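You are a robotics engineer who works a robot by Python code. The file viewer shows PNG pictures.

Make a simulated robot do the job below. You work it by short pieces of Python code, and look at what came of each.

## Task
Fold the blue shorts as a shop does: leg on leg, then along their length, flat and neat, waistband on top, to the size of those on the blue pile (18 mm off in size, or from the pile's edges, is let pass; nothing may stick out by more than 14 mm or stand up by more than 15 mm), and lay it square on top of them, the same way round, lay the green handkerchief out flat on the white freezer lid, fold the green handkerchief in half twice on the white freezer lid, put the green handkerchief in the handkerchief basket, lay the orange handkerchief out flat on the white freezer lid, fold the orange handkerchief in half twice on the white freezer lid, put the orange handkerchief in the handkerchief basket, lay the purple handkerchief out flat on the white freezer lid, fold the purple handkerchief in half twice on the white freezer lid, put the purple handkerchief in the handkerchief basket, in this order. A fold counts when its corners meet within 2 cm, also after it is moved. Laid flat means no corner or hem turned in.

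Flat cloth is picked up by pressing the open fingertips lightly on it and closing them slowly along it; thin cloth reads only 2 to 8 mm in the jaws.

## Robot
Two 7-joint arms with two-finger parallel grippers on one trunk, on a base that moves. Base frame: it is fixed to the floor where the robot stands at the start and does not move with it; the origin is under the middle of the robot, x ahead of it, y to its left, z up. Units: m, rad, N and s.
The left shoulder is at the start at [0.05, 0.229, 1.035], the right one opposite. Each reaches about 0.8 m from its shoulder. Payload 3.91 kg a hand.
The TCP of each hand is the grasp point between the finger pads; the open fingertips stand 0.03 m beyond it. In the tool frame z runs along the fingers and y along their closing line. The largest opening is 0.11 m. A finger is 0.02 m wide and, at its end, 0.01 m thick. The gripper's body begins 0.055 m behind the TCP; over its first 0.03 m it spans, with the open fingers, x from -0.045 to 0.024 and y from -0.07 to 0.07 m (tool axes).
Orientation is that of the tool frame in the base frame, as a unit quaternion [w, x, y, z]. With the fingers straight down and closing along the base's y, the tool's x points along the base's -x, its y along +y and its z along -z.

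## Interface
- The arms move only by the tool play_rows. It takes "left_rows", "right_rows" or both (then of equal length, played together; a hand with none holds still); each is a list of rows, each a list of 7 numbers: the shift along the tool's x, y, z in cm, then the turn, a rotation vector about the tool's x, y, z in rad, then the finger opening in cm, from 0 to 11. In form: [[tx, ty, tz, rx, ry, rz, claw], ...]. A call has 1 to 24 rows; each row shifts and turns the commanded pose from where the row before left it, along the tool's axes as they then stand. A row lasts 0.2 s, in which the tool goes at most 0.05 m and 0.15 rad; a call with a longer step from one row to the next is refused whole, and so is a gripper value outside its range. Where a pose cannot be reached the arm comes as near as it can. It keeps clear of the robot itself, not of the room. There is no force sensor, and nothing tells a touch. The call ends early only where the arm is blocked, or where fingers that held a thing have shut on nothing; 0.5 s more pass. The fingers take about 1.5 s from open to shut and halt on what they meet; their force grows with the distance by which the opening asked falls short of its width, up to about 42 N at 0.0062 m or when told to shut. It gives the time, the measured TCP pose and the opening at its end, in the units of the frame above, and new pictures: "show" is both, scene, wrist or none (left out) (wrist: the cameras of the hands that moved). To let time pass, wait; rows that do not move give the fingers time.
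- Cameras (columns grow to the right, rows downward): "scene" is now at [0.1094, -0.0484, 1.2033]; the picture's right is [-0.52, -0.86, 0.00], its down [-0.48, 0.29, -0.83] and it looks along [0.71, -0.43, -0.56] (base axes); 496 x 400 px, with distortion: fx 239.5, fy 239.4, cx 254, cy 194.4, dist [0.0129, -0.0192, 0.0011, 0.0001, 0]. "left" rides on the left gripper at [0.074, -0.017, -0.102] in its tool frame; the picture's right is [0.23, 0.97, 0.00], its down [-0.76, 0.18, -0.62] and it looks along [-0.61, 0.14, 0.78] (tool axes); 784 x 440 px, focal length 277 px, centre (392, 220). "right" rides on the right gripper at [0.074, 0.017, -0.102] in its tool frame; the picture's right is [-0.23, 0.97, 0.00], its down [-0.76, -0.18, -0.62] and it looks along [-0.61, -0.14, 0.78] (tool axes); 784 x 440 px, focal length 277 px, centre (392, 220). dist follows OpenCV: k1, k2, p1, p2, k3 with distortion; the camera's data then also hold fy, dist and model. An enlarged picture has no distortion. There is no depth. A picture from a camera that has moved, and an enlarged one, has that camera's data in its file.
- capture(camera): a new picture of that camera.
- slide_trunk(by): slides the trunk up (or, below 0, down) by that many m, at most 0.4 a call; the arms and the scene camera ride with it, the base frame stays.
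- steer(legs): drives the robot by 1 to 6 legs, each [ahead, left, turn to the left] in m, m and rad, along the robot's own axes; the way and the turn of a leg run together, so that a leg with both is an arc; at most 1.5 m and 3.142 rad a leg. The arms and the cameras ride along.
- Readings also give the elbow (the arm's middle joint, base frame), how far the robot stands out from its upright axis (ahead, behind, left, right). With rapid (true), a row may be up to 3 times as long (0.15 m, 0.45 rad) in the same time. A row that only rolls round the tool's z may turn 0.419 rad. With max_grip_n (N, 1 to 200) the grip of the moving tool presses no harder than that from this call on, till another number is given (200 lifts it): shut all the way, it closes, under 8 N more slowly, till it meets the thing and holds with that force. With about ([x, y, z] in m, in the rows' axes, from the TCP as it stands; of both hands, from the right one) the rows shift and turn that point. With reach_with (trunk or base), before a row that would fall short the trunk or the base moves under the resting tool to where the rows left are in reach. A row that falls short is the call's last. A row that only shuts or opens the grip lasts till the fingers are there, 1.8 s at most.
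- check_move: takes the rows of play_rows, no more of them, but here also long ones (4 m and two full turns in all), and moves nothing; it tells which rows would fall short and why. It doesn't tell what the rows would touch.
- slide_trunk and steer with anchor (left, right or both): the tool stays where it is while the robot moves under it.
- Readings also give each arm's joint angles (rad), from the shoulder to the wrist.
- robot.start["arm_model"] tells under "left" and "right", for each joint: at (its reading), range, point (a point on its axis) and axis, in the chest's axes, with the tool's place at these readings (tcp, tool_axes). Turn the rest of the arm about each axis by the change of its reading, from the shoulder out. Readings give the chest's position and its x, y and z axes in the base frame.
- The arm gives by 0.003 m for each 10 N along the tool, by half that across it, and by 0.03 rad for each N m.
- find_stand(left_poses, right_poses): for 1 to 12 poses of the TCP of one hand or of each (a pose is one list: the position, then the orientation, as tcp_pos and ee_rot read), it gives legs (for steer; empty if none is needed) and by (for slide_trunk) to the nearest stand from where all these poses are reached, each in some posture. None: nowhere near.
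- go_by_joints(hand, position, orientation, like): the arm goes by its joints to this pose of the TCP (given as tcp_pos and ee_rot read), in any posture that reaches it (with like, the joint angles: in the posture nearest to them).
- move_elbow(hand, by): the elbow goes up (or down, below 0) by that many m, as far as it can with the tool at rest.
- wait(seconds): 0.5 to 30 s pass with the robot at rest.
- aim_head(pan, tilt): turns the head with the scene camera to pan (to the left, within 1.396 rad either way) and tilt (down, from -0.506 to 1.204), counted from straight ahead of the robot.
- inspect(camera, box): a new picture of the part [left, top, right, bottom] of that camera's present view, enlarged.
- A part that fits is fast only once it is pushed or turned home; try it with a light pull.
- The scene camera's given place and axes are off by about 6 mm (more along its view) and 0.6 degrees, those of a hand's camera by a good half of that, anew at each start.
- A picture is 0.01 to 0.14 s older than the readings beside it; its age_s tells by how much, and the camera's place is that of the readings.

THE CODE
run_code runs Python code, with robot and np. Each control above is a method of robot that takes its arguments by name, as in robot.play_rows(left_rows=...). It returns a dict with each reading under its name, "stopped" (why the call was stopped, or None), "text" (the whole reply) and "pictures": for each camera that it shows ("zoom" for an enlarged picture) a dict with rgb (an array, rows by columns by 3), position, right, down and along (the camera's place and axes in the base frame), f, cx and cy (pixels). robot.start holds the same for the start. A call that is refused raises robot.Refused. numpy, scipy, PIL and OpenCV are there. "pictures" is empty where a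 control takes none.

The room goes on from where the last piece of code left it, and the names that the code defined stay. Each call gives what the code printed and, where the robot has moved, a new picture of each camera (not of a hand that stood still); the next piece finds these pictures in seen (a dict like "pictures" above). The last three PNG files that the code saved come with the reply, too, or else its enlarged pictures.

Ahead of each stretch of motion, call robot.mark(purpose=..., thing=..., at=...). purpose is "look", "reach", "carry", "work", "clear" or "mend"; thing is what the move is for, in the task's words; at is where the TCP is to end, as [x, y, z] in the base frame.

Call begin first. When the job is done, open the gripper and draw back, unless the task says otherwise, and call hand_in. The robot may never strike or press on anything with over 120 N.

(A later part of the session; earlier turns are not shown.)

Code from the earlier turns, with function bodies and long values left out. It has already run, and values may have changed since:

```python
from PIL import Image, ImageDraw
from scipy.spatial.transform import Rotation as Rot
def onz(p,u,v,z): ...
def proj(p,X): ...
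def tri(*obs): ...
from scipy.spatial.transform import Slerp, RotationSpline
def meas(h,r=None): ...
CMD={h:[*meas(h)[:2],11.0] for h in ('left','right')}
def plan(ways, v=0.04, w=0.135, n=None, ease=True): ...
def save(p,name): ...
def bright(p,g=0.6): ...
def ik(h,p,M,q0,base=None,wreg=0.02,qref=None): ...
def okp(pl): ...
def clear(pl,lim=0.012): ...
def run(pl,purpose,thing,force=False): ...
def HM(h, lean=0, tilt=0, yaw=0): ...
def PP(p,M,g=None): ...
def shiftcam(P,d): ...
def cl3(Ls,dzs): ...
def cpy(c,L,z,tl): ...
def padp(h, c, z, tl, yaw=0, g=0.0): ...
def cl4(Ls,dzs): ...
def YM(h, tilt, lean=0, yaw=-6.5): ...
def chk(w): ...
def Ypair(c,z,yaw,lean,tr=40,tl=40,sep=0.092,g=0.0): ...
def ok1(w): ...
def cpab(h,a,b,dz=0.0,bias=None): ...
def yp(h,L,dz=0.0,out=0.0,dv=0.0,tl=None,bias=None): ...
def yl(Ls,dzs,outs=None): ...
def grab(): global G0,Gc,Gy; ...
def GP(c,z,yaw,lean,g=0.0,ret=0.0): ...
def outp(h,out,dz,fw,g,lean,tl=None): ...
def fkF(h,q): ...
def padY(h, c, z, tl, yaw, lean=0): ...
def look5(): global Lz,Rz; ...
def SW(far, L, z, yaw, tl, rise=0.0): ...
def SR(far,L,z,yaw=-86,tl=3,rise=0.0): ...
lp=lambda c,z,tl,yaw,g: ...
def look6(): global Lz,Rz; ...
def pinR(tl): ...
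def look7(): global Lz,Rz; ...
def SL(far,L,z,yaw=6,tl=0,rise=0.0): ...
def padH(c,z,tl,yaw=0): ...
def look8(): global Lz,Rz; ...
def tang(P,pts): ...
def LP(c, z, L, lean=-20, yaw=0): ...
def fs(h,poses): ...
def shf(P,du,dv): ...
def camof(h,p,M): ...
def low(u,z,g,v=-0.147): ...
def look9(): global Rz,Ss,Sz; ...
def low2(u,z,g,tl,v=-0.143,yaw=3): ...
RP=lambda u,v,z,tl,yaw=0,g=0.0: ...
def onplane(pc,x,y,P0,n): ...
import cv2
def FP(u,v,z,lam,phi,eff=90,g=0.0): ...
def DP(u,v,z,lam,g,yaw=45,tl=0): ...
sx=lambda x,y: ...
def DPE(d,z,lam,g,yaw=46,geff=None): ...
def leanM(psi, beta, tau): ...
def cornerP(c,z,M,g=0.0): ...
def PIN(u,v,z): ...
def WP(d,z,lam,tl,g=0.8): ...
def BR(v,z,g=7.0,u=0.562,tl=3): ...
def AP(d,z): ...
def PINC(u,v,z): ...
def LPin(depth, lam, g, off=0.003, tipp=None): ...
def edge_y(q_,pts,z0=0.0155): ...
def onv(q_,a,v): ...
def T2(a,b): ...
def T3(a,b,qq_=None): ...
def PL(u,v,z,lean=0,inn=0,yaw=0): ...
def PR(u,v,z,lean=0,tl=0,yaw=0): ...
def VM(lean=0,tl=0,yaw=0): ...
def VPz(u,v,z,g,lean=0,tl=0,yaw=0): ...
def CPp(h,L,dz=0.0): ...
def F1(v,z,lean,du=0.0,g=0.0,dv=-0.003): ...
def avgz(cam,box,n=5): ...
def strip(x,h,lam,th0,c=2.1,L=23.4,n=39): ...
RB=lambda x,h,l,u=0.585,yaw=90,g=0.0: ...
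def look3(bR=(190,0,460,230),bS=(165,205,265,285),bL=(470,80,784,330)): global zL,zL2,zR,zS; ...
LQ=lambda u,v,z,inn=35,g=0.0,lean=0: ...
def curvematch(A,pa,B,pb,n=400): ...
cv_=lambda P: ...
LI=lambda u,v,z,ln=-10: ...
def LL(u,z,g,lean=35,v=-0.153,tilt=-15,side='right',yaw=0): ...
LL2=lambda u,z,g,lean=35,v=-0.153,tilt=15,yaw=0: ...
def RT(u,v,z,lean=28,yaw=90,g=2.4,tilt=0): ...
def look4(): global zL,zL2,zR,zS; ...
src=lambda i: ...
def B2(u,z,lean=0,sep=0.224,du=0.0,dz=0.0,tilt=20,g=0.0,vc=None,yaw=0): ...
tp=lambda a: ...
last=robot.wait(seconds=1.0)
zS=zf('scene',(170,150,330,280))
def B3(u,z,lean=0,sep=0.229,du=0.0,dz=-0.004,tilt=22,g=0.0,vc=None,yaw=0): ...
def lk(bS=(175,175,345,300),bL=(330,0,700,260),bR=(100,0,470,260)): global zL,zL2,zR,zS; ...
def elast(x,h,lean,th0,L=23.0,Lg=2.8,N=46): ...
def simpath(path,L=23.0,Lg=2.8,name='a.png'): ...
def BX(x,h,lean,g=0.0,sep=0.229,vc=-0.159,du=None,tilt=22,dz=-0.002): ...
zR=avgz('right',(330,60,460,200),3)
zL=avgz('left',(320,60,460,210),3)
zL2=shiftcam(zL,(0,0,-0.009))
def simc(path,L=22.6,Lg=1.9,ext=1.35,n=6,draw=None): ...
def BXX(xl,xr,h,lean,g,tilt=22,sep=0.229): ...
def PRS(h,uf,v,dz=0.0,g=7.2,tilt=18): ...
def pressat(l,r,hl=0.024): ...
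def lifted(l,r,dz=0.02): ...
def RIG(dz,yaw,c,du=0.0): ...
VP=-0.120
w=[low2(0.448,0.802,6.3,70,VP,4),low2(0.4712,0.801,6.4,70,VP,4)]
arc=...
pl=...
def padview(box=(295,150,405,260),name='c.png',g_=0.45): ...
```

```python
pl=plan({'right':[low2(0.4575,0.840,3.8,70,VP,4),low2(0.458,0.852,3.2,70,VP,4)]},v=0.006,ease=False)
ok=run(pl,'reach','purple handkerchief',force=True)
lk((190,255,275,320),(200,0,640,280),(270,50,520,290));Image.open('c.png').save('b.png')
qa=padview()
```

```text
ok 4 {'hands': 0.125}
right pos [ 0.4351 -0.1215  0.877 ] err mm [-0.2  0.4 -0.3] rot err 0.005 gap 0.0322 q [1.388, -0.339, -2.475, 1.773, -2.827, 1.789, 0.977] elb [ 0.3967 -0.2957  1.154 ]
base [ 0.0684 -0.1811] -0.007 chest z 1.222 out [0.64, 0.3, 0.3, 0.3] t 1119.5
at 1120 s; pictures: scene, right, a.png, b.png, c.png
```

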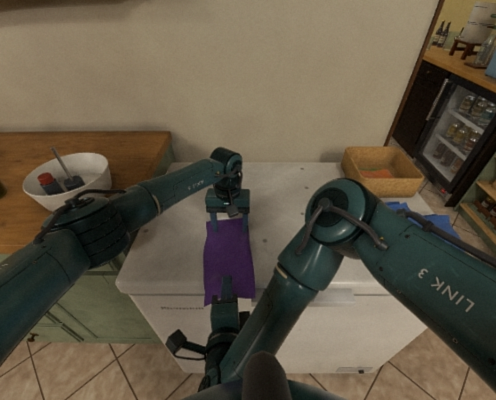

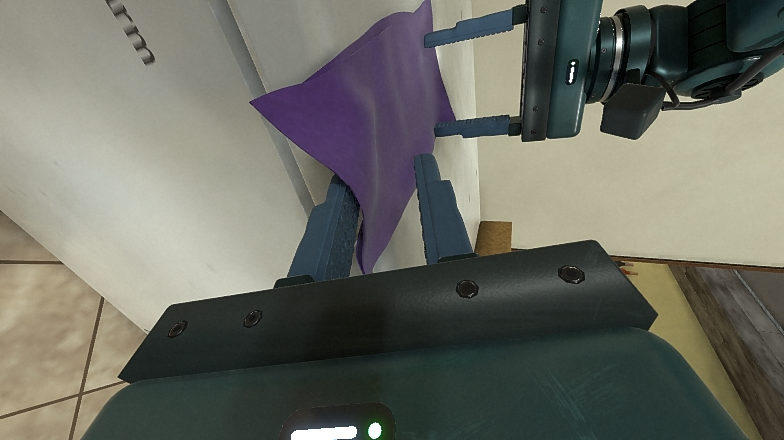

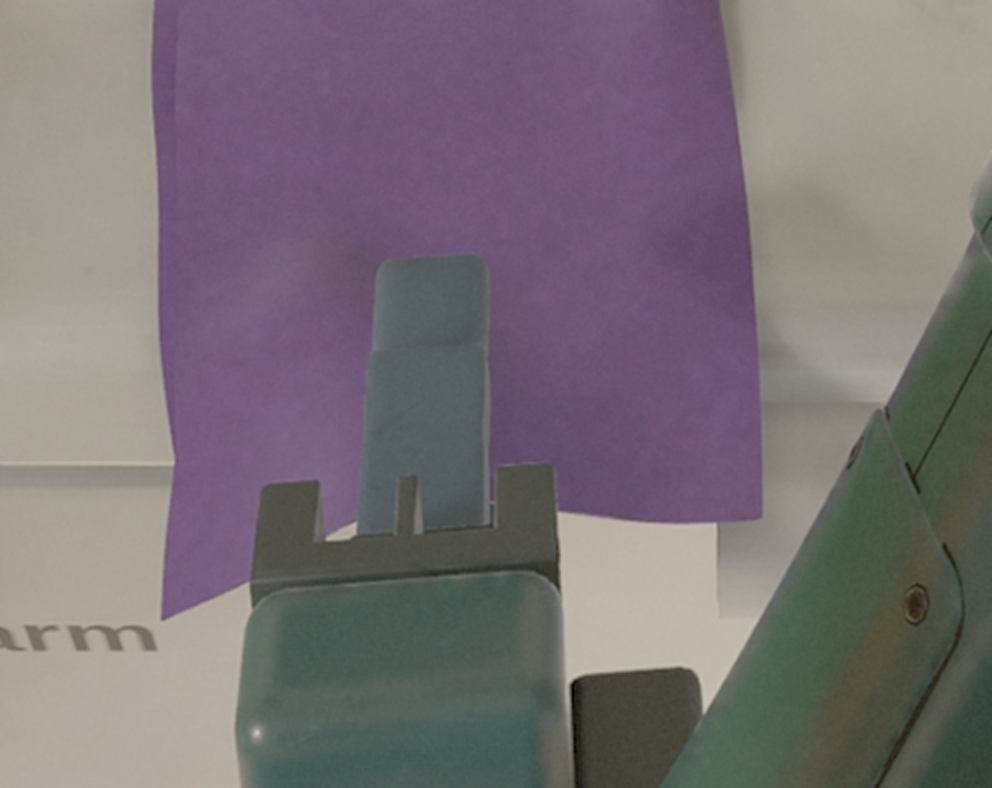

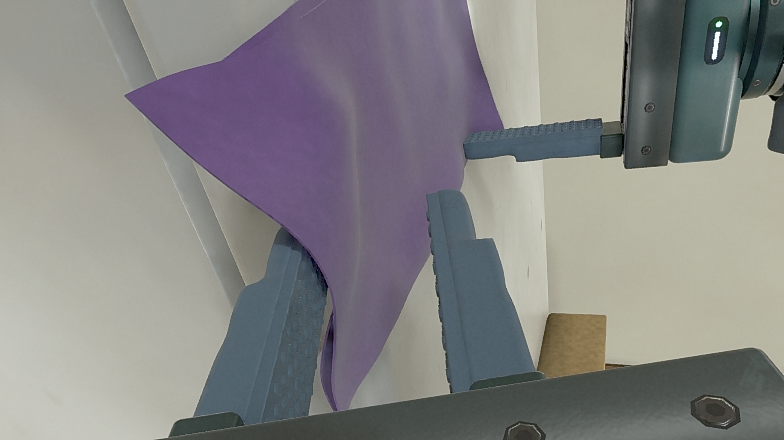

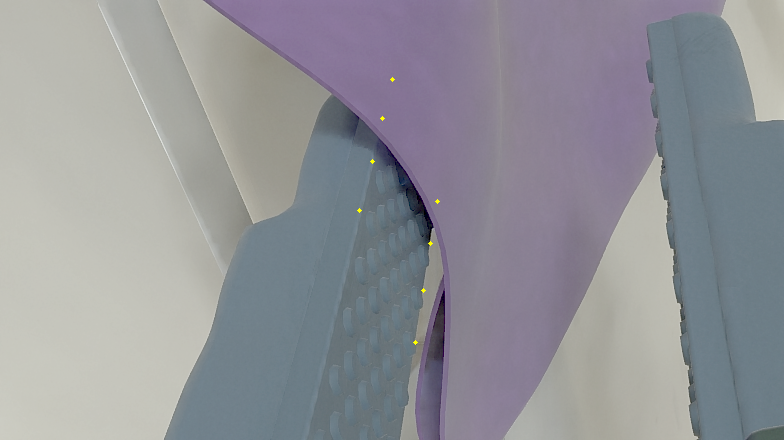

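```python
pl=plan({'right':[low2(0.470,0.8495,3.2,70,VP,4)]},v=0.012,ease=False)
ok=run(pl,'reach','purple handkerchief',force=True)
lk((190,255,275,320),(200,0,640,280),(270,50,520,290));Image.open('c.png').save('b.png')
qa=padview()
```

```text
ok 2 {'hands': 0.117}
right pos [ 0.4472 -0.1212  0.875 ] err mm [-0.2  0.7  0.2] rot err 0.005 gap 0.0322 q [1.396, -0.328, -2.478, 1.747, -2.833, 1.752, 0.972] elb [ 0.399  -0.2994  1.1561]
base [ 0.0684 -0.1811] -0.007 chest z 1.222 out [0.64, 0.3, 0.3, 0.3] t 1120.3
at 1120 s; pictures: scene, right, a.png, b.png, c.png
```

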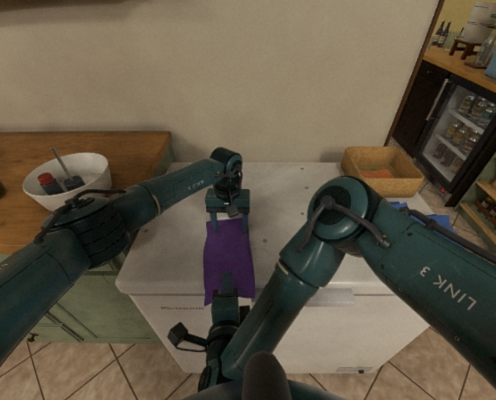

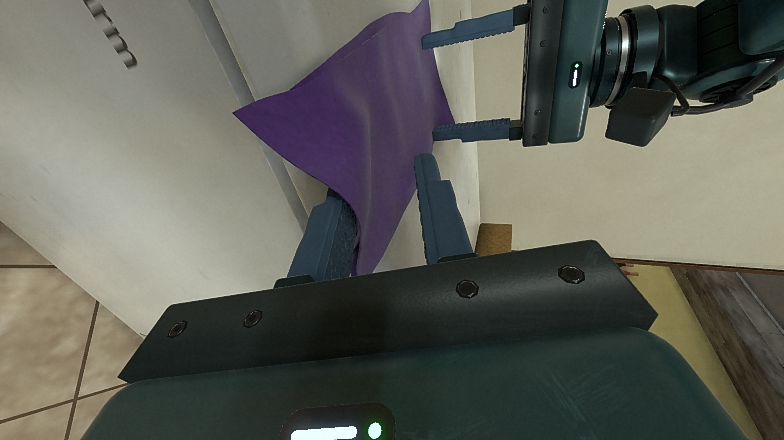

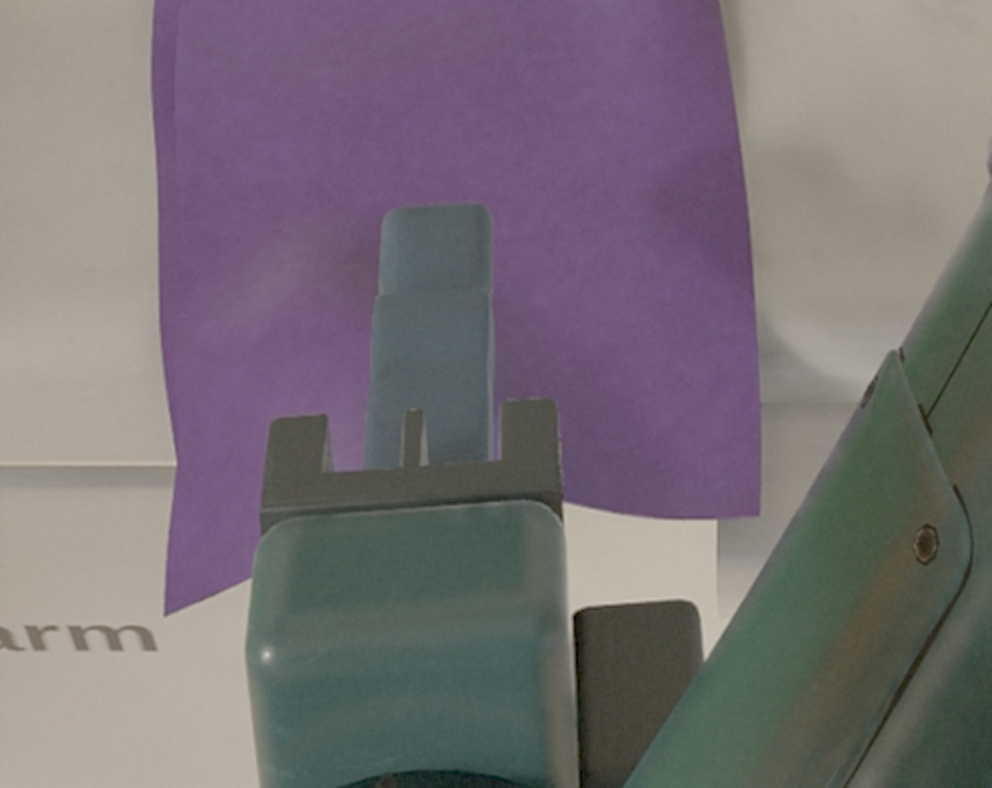

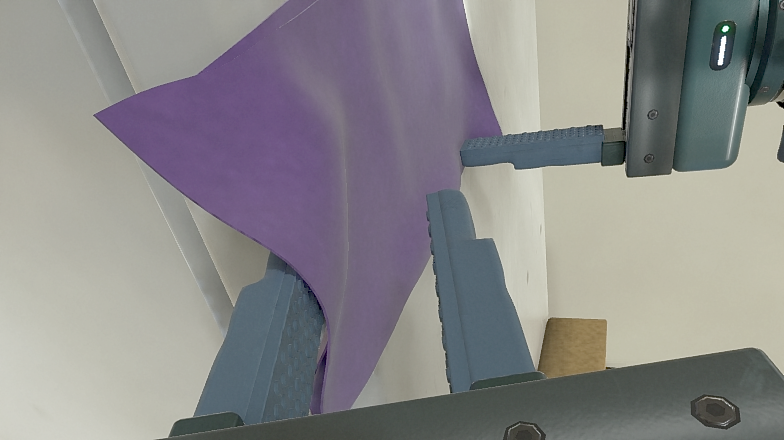

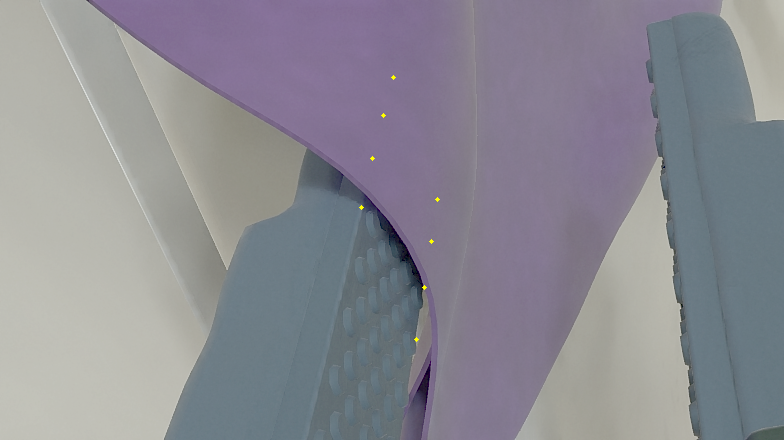

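```python
pl={'right':[low2(0.470,0.8495,g,70,VP,4) for g in (2.5,1.8,1.1,0.5,0.0,0.0)]}
ok=run(pl,'reach','purple handkerchief',force=True)
lk((190,255,275,320),(200,0,640,280),(270,50,520,290))
YW=4.0;UT=0.617
def R2(x,h,ml,g=0.0,dv=0.0,yaw=None,ut=None):
    u=(UT if ut is None else ut)-x/100;return RP(u,VP+(u-0.47)*np.tan(np.radians(YW))+dv,0.847+h/100,-ml,YW if yaw is None else yaw,g)
for ml in (0,10,15,20,30):
    qq=np.array(last['right_joint angles'])
    for a in [R2(14,7,-40),R2(13,13.6,-5),R2(9.5,9.5,ml*0.7),R2(5.4,4.7,ml),R2(2.5,1.8,ml)]:
        qq,e1,e2_,el=ik('right',a[0],a[1],qq)
    print(ml,round(e1*1000,1),round(e2_,3),np.round(qq,2),np.round(el,3))
```

```text
ok 6 {'hands': 0.123}
right pos [ 0.4421 -0.1219  0.8602] err mm [0.3 0.  0.4] rot err 0.007 gap 0.0023 q [1.349, -0.342, -2.512, 1.707, -2.85, 1.758, 0.986] elb [ 0.3933 -0.2959  1.143 ]
base [ 0.0684 -0.1811] -0.007 chest z 1.222 out [0.64, 0.3, 0.3, 0.3] t 1121.6
0 0.0 0.0 [ 1.35 -0.16 -1.7   0.79 -1.66  1.35 -0.67] [ 0.41  -0.341  1.152]
10 1.4 0.007 [ 1.31 -0.38 -1.61  0.28 -1.6   1.49 -0.98] [ 0.386 -0.276  1.149]
15 10.3 0.049 [ 1.31 -0.38 -1.58  0.25 -1.58  1.53 -1.02] [ 0.386 -0.276  1.149]
20 19.2 0.091 [ 1.31 -0.38 -1.57  0.22 -1.55  1.56 -1.04] [ 0.386 -0.276  1.149]
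30 37.4 0.178 [ 1.3  -0.38 -1.57  0.17 -1.48  1.63 -1.08] [ 0.386 -0.276  1.148]
at 1122 s; pictures: scene, right, a.png, b.png, c.png
```

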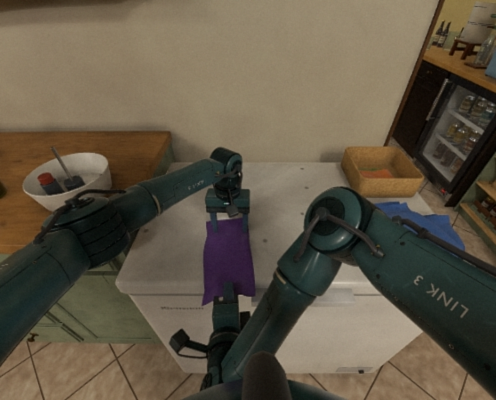

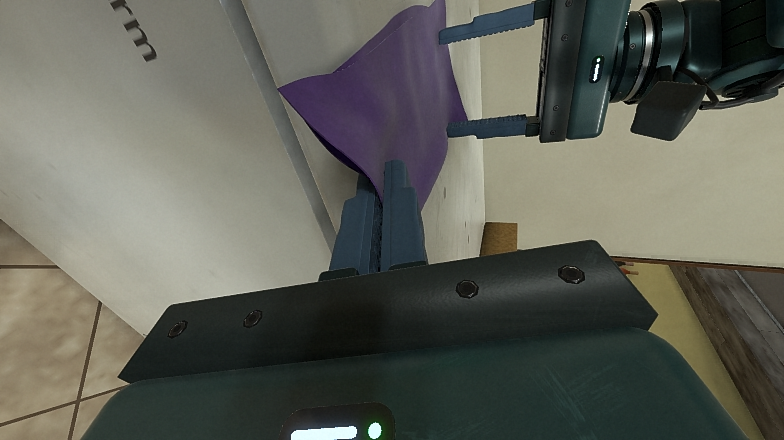

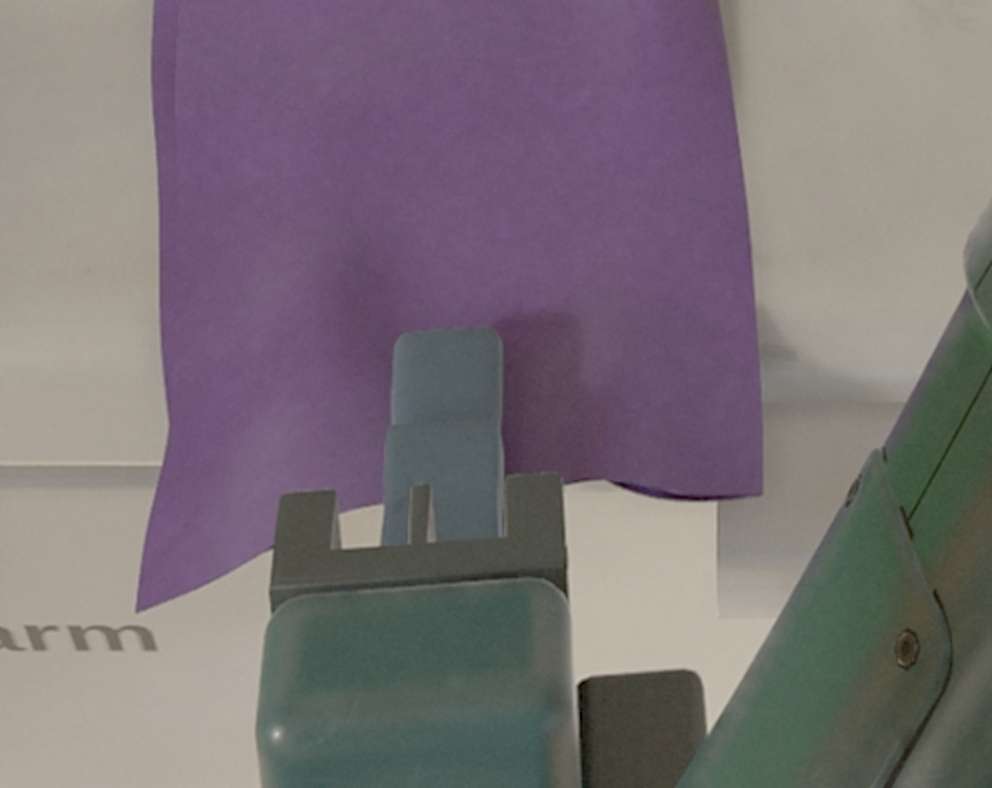

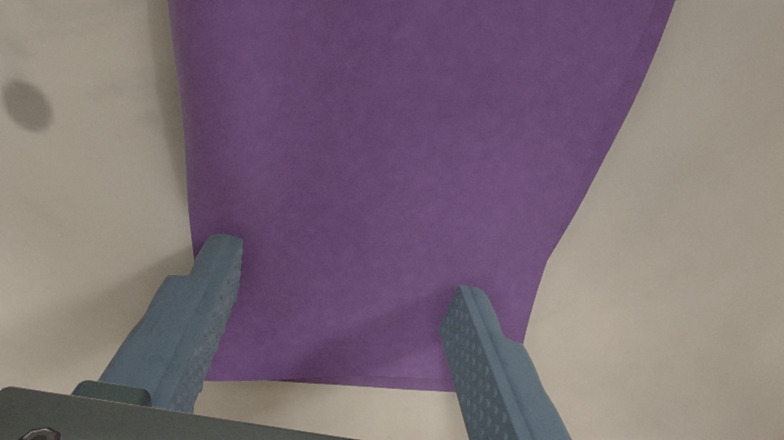

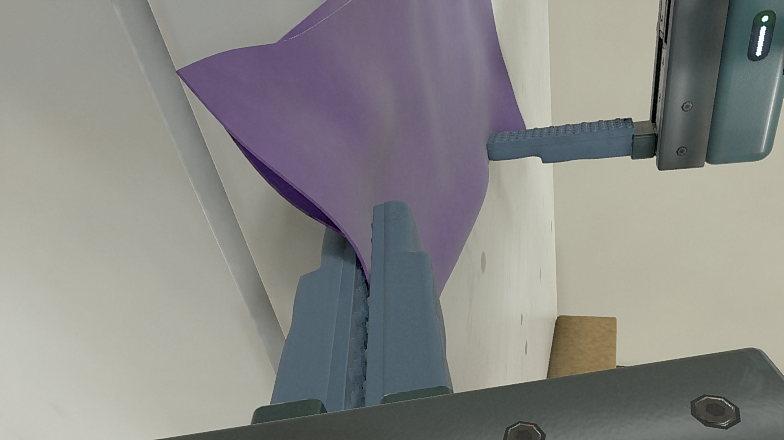

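```python
pL,ML0,gL_=CMD['left'];MLv=HM('left',0,48)
MsL=Slerp([0,1],Rot.from_matrix([ML0,MLv]))
wl=[(pL+np.array([0,0,0.016]),ML0,gL_),PP((0.64,-0.085,0.895),MsL(0.2).as_matrix(),6.5),PP((0.62,-0.03,0.905),MsL(0.5).as_matrix(),6.0),PP((0.59,0.005,0.90),MsL(0.8).as_matrix(),6.0),PP((0.565,0.02,0.895),MLv,6.0)]
wr=[RP(0.4705,VP,0.852,69.5,4),RP(0.475,VP+0.0003,0.872,61,4),R2(13.6,6.8,-44),R2(13.3,11.2,-22),R2(13.0,13.4,-6)]
pl=plan({'left':wl,'right':wr},v=0.018,w=0.1)
print(len(pl['left']),okp(pl),clear(pl))
```

```text
19 ok {'hands': 0.094}
at 1122 s; pictures: scene
```

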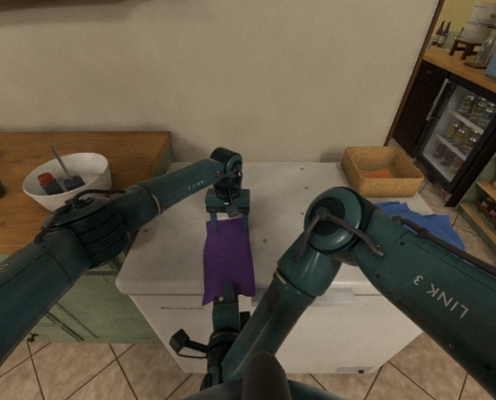

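```python
ok=run(pl,'work','purple handkerchief (second fold)')
lk((180,200,290,310),(200,0,640,260),(220,0,660,280))
```

```text
ok 19 {'hands': 0.094}
left pos [0.5652 0.0418 0.916 ] err mm [ 0.2 -0.5  0.9] rot err 0.009 gap 0.0589 q [0.719, 0.812, -0.78, 1.358, -1.312, 1.314, -1.367] elb [0.2779 0.2634 1.0631]
right pos [ 0.484  -0.1187  1.0104] err mm [ 0.1  0.4 -0.4] rot err 0.003 gap 0.0023 q [1.705, 0.07, -1.784, 1.604, -1.55, 1.347, -0.119] elb [ 0.4235 -0.4123  1.2581]
base [ 0.0685 -0.1812] -0.007 chest z 1.2212 out [0.55, 0.3, 0.52, 0.3] t 1126.0
at 1126 s; pictures: scene, right, left, a.png, b.png, c.png
```

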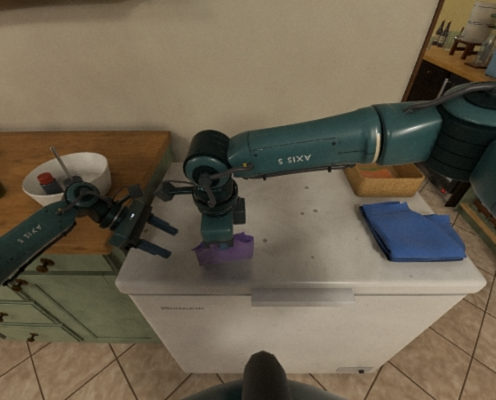

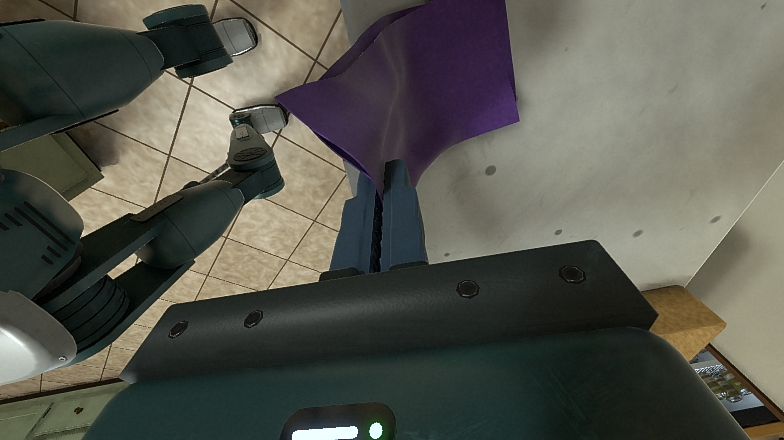

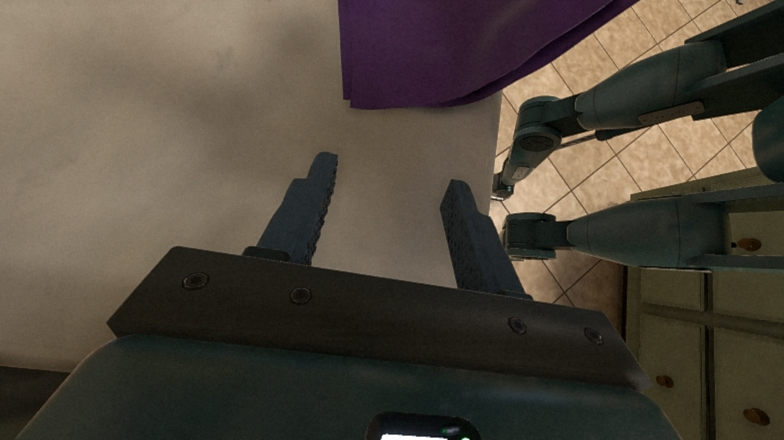

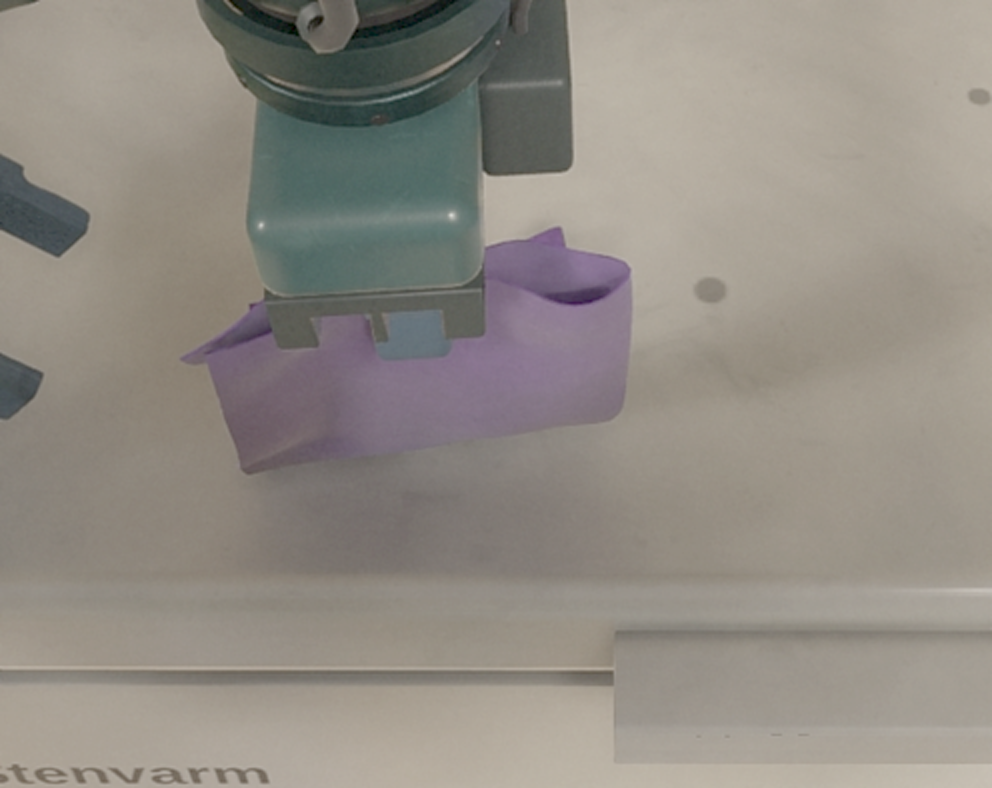

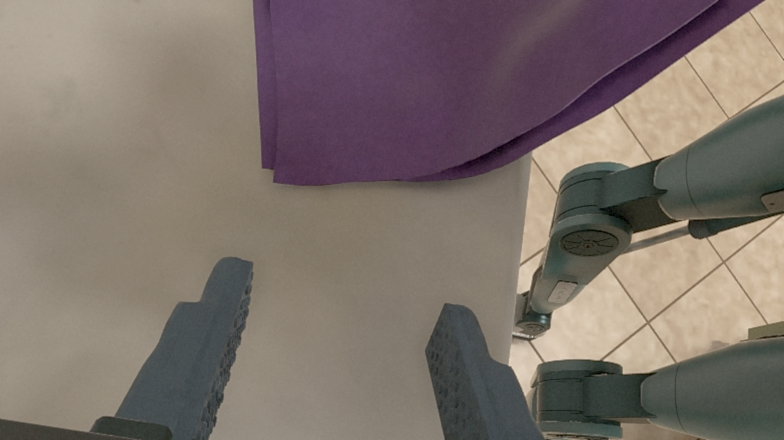

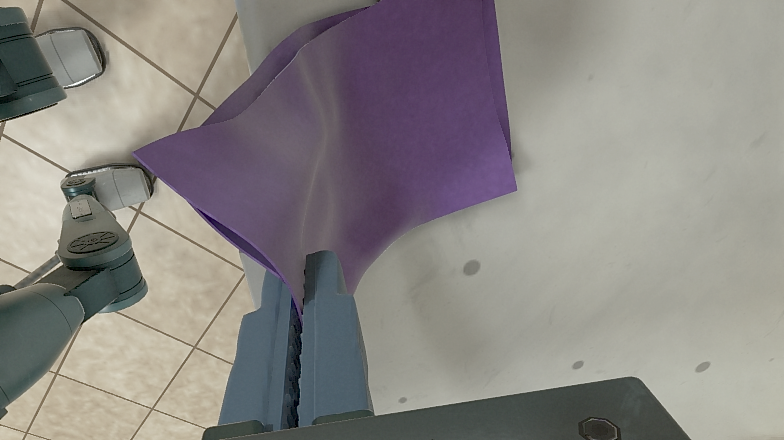

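```python
print('c1',onz(zL,262,168,0.8555),'c4',onz(zL,273,183,0.857))
print('mL',[np.round(onz(zR,517,191,z),4) for z in (0.85,0.855,0.86)],tri((zS,561/2,228/2),(zR,517,191)))
print('far hem R',[np.round(onz(zR,*q,0.847),4) for q in [(494,0),(511,150)]],'L',[np.round(onz(zL,*q,0.8555),4) for q in [(253,0),(258,90)]])
print('c3',tri((zS,180/2,359/2),(zR,133,153)))
print('crease side',[np.round(onz(zR,*q,0.853),4) for q in [(470,205),(420,225)]])
print('loose side',[np.round(onz(zL,*q,0.857),4) for q in [(330,184),(400,181)]])
p,M,g=meas('right');print(p+0.03*M[:,2])
```

```text
c1 [ 0.6024 -0.0451  0.8555] c4 [ 0.5967 -0.0388  0.857 ]
mL [array([ 0.628 , -0.1559,  0.85  ]), array([ 0.6254, -0.1538,  0.855 ]), array([ 0.6227, -0.1517,  0.86  ])] (array([ 0.6274, -0.1555,  0.8501]), [0.0005, 0.0005])
far hem R [array([ 0.6055, -0.0567,  0.847 ]), array([ 0.6227, -0.131 ,  0.847 ])] L [array([ 0.6201, -0.1221,  0.8555]), array([ 0.6103, -0.0799,  0.8555])]
c3 (array([ 0.4548, -0.0644,  1.0039]), [0.0002, 0.0002])
crease side [array([ 0.5969, -0.1578,  0.853 ]), array([ 0.5649, -0.1646,  0.853 ])]
loose side [array([ 0.5736, -0.0442,  0.857 ]), array([ 0.544 , -0.0532,  0.857 ])]
[ 0.4872 -0.1184  0.9806]
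at 1126 s; pictures: none, as the robot has not moved
```

```python
T0=np.array([0.614,-0.100]);YW=12.0
def R2(x,h,ml,g=0.0,ds=0.0,yaw=None):
    d=np.array([np.cos(np.radians(YW)),np.sin(np.radians(YW))]);n=np.array([-d[1],d[0]]);q=T0-d*x/100+n*ds/100
    return RP(q[0],q[1],0.847+h/100,-ml,YW if yaw is None else yaw,g)
for Lg in (1.6,2.0,2.5):
    print(Lg)
    for nm,p in [('C',[(9.5,9.3,6),(8.2,7.7,7),(6.8,6.1,7),(5.5,4.6,7),(4.2,3.2,6),(3.4,2.1,5)]),('D',[(9.5,9.6,6),(7.8,8.0,7),(6.2,6.3,7),(4.9,4.7,7),(3.8,3.2,6),(3.2,2.1,5)]),('E',[(10,9.0,6),(8.6,7.3,7),(7.2,5.7,7),(5.8,4.2,7),(4.5,3.0,6),(3.6,2.1,5)])]:
        print('  ',nm,simc([(13,13.4,-6),(11,11.2,0)]+p,L=21.9,Lg=Lg,ext=1.9,n=4))
w=[R2(11,11.2,0),R2(9.5,9.3,6),R2(8.2,7.7,8),R2(6.8,6.1,8),R2(5.5,4.6,8),R2(4.2,3.2,8),R2(3.2,2.1,8)]
print(okp(plan({'right':w},v=0.01)))
qq=np.array(last['right_joint angles'])
for a in w:
    qq,e1,e2_,el=ik('right',a[0],a[1],qq);print(round(e1*1000,1),round(e2_,3),np.round(qq,2))
```

```text
1.6
   C contact at hand (5.5,4.6) xc 7.7 far 11.4 overshoot -0.07
   D contact at hand (5.2,5.1) xc 7.3 far 11.0 overshoot 0.74
   E contact at hand (5.8,4.2) xc 7.9 far 11.7 overshoot -0.79
2.0
   C contact at hand (4.5,3.5) xc 7.1 far 11.5 overshoot -0.45
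   D contact at hand (4.1,3.6) xc 6.5 far 11.1 overshoot 0.17
   E contact at hand (4.5,3.0) xc 6.9 far 11.6 overshoot -0.76
2.5
   C contact at hand (3.6,2.4) xc 5.7 far 11.3 overshoot -0.43
   D contact at hand (3.4,2.4) xc 5.8 far 11.1 overshoot -0.13
   E contact at hand (3.8,2.3) xc 5.9 far 11.5 overshoot -0.70
ok
0.0 0.0 [ 1.63  0.05 -1.78  1.43 -1.48  1.38 -0.42]
0.0 0.0 [ 1.56 -0.02 -1.77  1.22 -1.42  1.43 -0.57]
0.0 0.0 [ 1.52 -0.07 -1.78  1.08 -1.4   1.45 -0.66]
0.0 0.0 [ 1.48 -0.12 -1.79  0.96 -1.41  1.44 -0.73]
0.0 0.0 [ 1.45 -0.17 -1.8   0.83 -1.42  1.43 -0.8 ]
0.0 0.0 [ 1.41 -0.23 -1.81  0.67 -1.42  1.43 -0.89]
0.0 0.0 [ 1.37 -0.3  -1.81  0.51 -1.42  1.43 -0.98]
at 1126 s; pictures: scene
```

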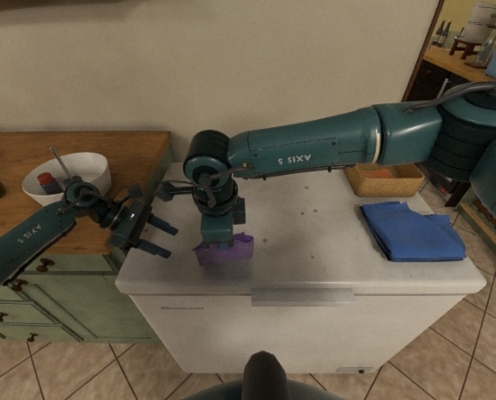

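```python
w=[R2(11.2,11.0,0),R2(9.7,9.2,6),R2(8.3,7.6,8),R2(6.9,6.0,8)]
pl=plan({'right':w},v=0.009,w=0.06)
ok=run(pl,'work','purple handkerchief (second fold)')
lk((180,200,290,310),(300,0,640,190),(240,0,620,280))
```

```text
ok 12 {'hands': 0.06}
right pos [ 0.5505 -0.1133  0.9364] err mm [-0.   0.2 -0.3] rot err 0.005 gap 0.0023 q [1.487, -0.112, -1.798, 0.969, -1.41, 1.431, -0.723] elb [ 0.4201 -0.3563  1.191 ]
base [ 0.0684 -0.1811] -0.007 chest z 1.2212 out [0.56, 0.3, 0.52, 0.3] t 1129.0
at 1129 s; pictures: scene, right, a.png, b.png, c.png
```

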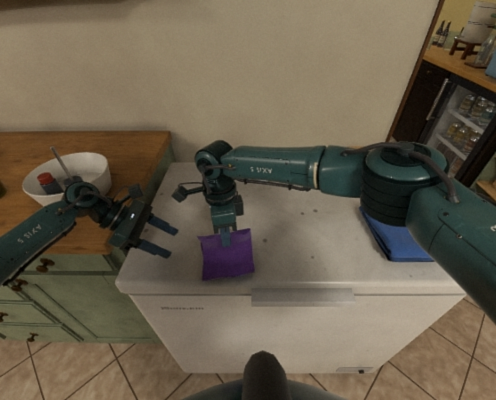

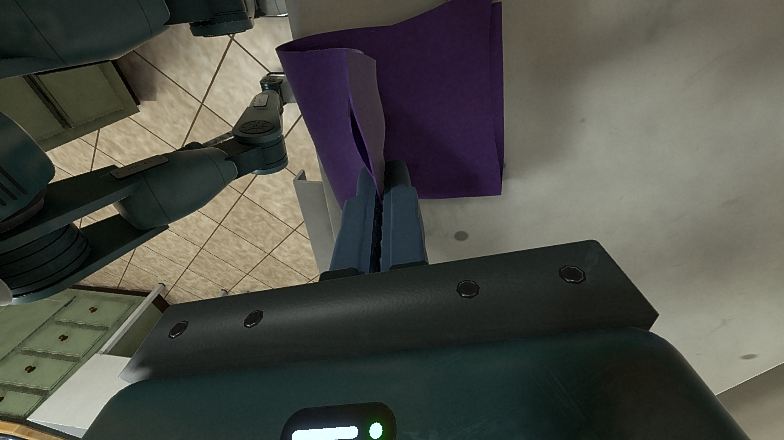

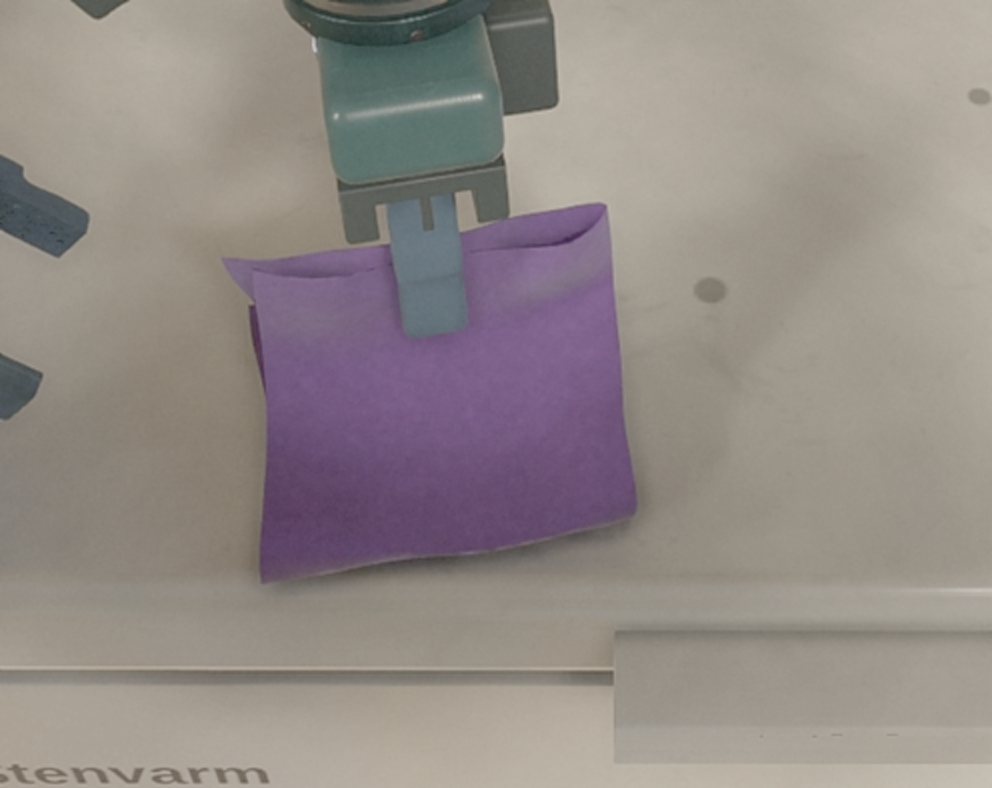

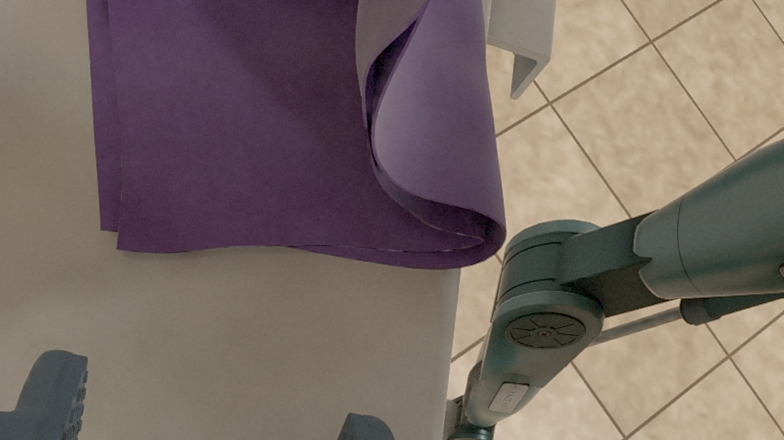

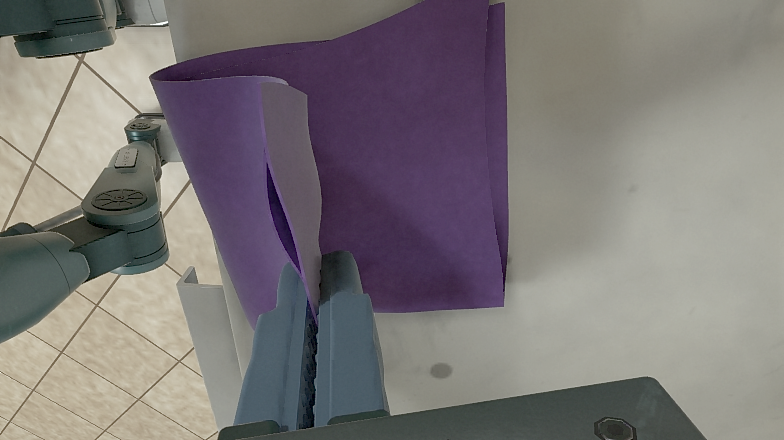

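```python
def loc(P):
    d=np.array([np.cos(np.radians(YW)),np.sin(np.radians(YW))]);n=np.array([-d[1],d[0]]);P=np.atleast_2d(P);q=P[:,:2]-T0
    return np.round(np.c_[-q@d,q@n,P[:,2]-0.847]*100,2)
print('c1',loc(onz(zL2,100,231,0.8465)),loc(onz(zR,504,2,0.847)),tri((zL2,100,231),(zR,504,2)))
print('c4',loc(onz(zL2,117,249,0.848)))
print('mL',loc(onz(zR,504,306,0.853)))
r=tri((zS,222/2,258/2),(zR,308,95));print('c3',loc(r[0]),r[1])
r=tri((zS,253/2,267/2),(zR,259,84));print('c2',loc(r[0]),r[1])
r=tri((zL2,505,232),(zR,149,77));print('foldL',loc(r[0]),r[1])
r=tri((zS,261/2,582/2),(zR,149,77));print('foldL',loc(r[0]),r[1]);print('foldR',loc(onz(zS,636/2,515/2,0.857)),'foldL',loc(onz(zS,261/2,582/2,0.857)))
outL=[(505,232),(495,221),(470,209),(440,203),(410,195),(385,178),(372,155),(370,130)]
outR=[(149,77),(160,81),(200,80),(235,77),(265,76),(282,80)]
print(loc(curvematch(zL2,outL[1:6],zR,outR)[:,:3]))
for z in (0.92,0.93): print('mR',loc(onz(zS,603/2,205/2,z)))
zL_=avgz('left',(430,0,540,125),3);save(bright(zL_,0.45),'b.png')
zR_=avgz('right',(270,15,410,125),3);save(bright(zR_,0.45),'c.png')
```

```text
c1 [[ 0.    5.67 -0.05]] [[0.03 6.04 0.  ]] (array([ 0.6009, -0.0409,  0.8524]), [0.0007, 0.0007])
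c4 [[0.49 6.32 0.1 ]]
mL [[ 0.   -5.71  0.6 ]]
c3 [[5.34 6.22 8.35]] [0.003, 0.003]
c2 [[6.17 5.93 8.42]] [0.0042, 0.0042]
foldL [[11.74  6.78  2.62]] [0.0002, 0.0002]
foldL [[12.79  6.72  0.7 ]] [0.0, 0.0]
foldR [[13.22 -5.75  1.  ]] foldL [[12.97  6.68  1.  ]]
[[11.26  6.6   2.85]
 [10.31  6.45  3.14]
 [ 9.43  6.3   3.1 ]
 [ 8.48  6.17  3.2 ]
 [ 7.52  6.06  3.69]]
mR [[ 5.   -6.39  7.3 ]]
mR [[ 5.84 -6.22  8.3 ]]
at 1129 s; pictures: b.png, c.png
```

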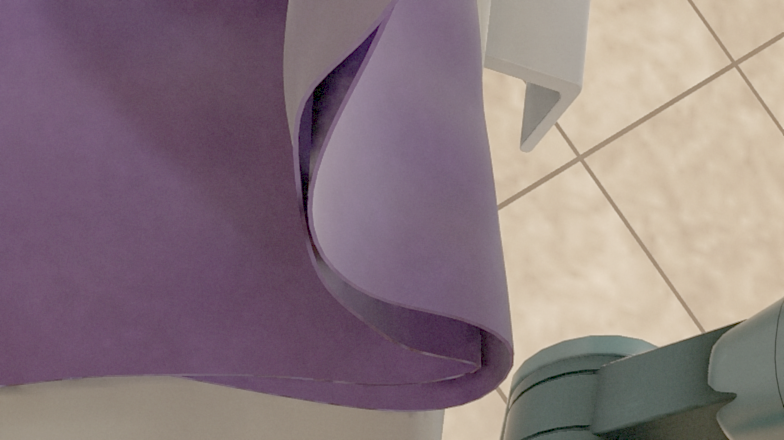

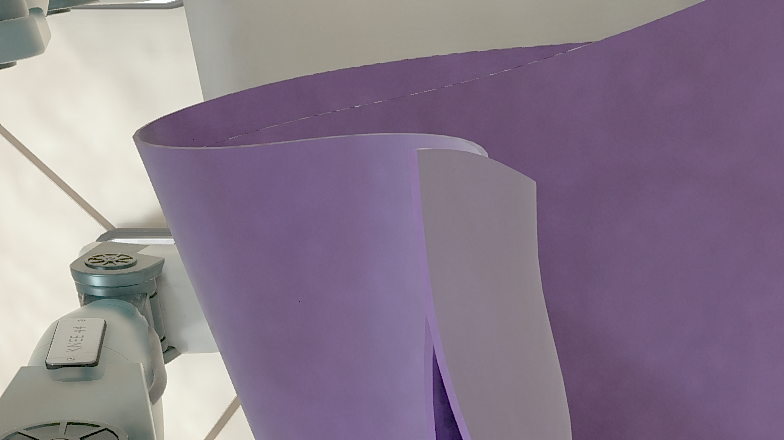

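```python
off=onz(zR,504,2,0.847)-onz(zL,100,231,0.8555);print(off)
zLc=shiftcam(zL,off);zLf=shiftcam(zL_,off)
r=tri((zS,222/2,258/2),(zR_,417,150));print('c3',loc(r[0]),r[1])
r=tri((zLf,395,0),(zR_,417,150));print('c3?',loc(r[0]),r[1])
outL=[(180,377),(300,398),(420,410),(480,400),(505,380),(513,358),(500,335),(460,320),(400,305),(360,290),(330,262),(315,225),(314,185),(330,140),(355,80),(380,25)]
topR=[(133,135),(140,141),(170,147),(230,146),(300,139),(370,133),(420,134),(460,141),(487,155)]
print(np.c_[loc(curvematch(zLf,outL[5:13],zR_,topR)[:,:3]),curvematch(zLf,outL[5:13],zR_,topR)[:,3].round(4)])
def onside(P,x,y,s):
    d=np.array([np.cos(np.radians(YW)),np.sin(np.radians(YW)),0]);n=np.array([-d[1],d[0],0]);return onplane(P,x,y,np.r_[T0,0]+n*s/100,n)
for s in (6.0,6.6): 
    C=loc([onside(zLf,x,y,s) for x,y in outL]);print(s,C[:,[0,2]].tolist())
print(zLc['position'])
```

```text
[-0.0011  0.0036 -0.0085]
c3 [[6.   6.42 9.03]] [0.0, 0.0]
c3? [[6.1  6.4  8.76]] [0.0001, 0.0001]
[[12.18    6.8     1.99    0.0008]
 [11.65    6.68    2.54    0.    ]
 [10.78    6.45    2.61    0.    ]
 [ 9.49    6.28    2.71    0.    ]
 [ 8.57    6.17    2.94    0.    ]
 [ 7.72    6.08    3.52    0.    ]
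 [ 7.08    6.01    4.33    0.    ]
 [ 6.66    6.02    5.22    0.    ]]
6.0 [[6.14, -0.54], [9.19, -1.22], [12.37, -1.56], [13.59, -1.02], [13.65, -0.14], [13.26, 0.72], [12.42, 1.52], [11.24, 1.94], [9.74, 2.31], [8.71, 2.69], [7.77, 3.41], [7.08, 4.31], [6.67, 5.2], [6.52, 6.11], [6.4, 7.18], [6.33, 8.04]]
6.6 [[5.8, 0.48], [8.68, -0.16], [11.69, -0.49], [12.84, 0.03], [12.9, 0.86], [12.53, 1.67], [11.73, 2.42], [10.62, 2.83], [9.2, 3.18], [8.23, 3.53], [7.34, 4.22], [6.69, 5.07], [6.29, 5.91], [6.15, 6.77], [6.04, 7.78], [5.97, 8.59]]
[0.5815 0.0687 1.0312]
at 1129 s; pictures: none, as the robot has not moved
```

```python
w=[R2(6.0,5.2,8),R2(5.1,4.4,8)]
pl=plan({'right':w},v=0.006,w=0.06)
ok=run(pl,'work','purple handkerchief (second fold)')
def lk2(bL=(330,0,560,135)):
    global zLf,zR,zS
    zS=avgz('scene',(185,215,270,290),2);Image.fromarray(cv2.resize(bright(zS,0.5)['rgb'],None,fx=2,fy=2,interpolation=cv2.INTER_CUBIC)).save('a.png')
    z=avgz('left',bL,3);save(bright(z,0.45),'b.png');zLf=shiftcam(z,off)
    zR=avgz('right',(220,0,560,220),2);save(bright(zR,0.5),'c.png')
lk2()
```

```text
ok 5 {'hands': 0.053}
right pos [ 0.5687 -0.1094  0.9201] err mm [ 0.5  0.3 -0.6] rot err 0.005 gap 0.0023 q [1.443, -0.183, -1.806, 0.792, -1.415, 1.429, -0.822] elb [ 0.4137 -0.3353  1.1779]
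base [ 0.0684 -0.1811] -0.007 chest z 1.2212 out [0.58, 0.3, 0.52, 0.3] t 1130.8
at 1131 s; pictures: scene, right, a.png, b.png, c.png
```

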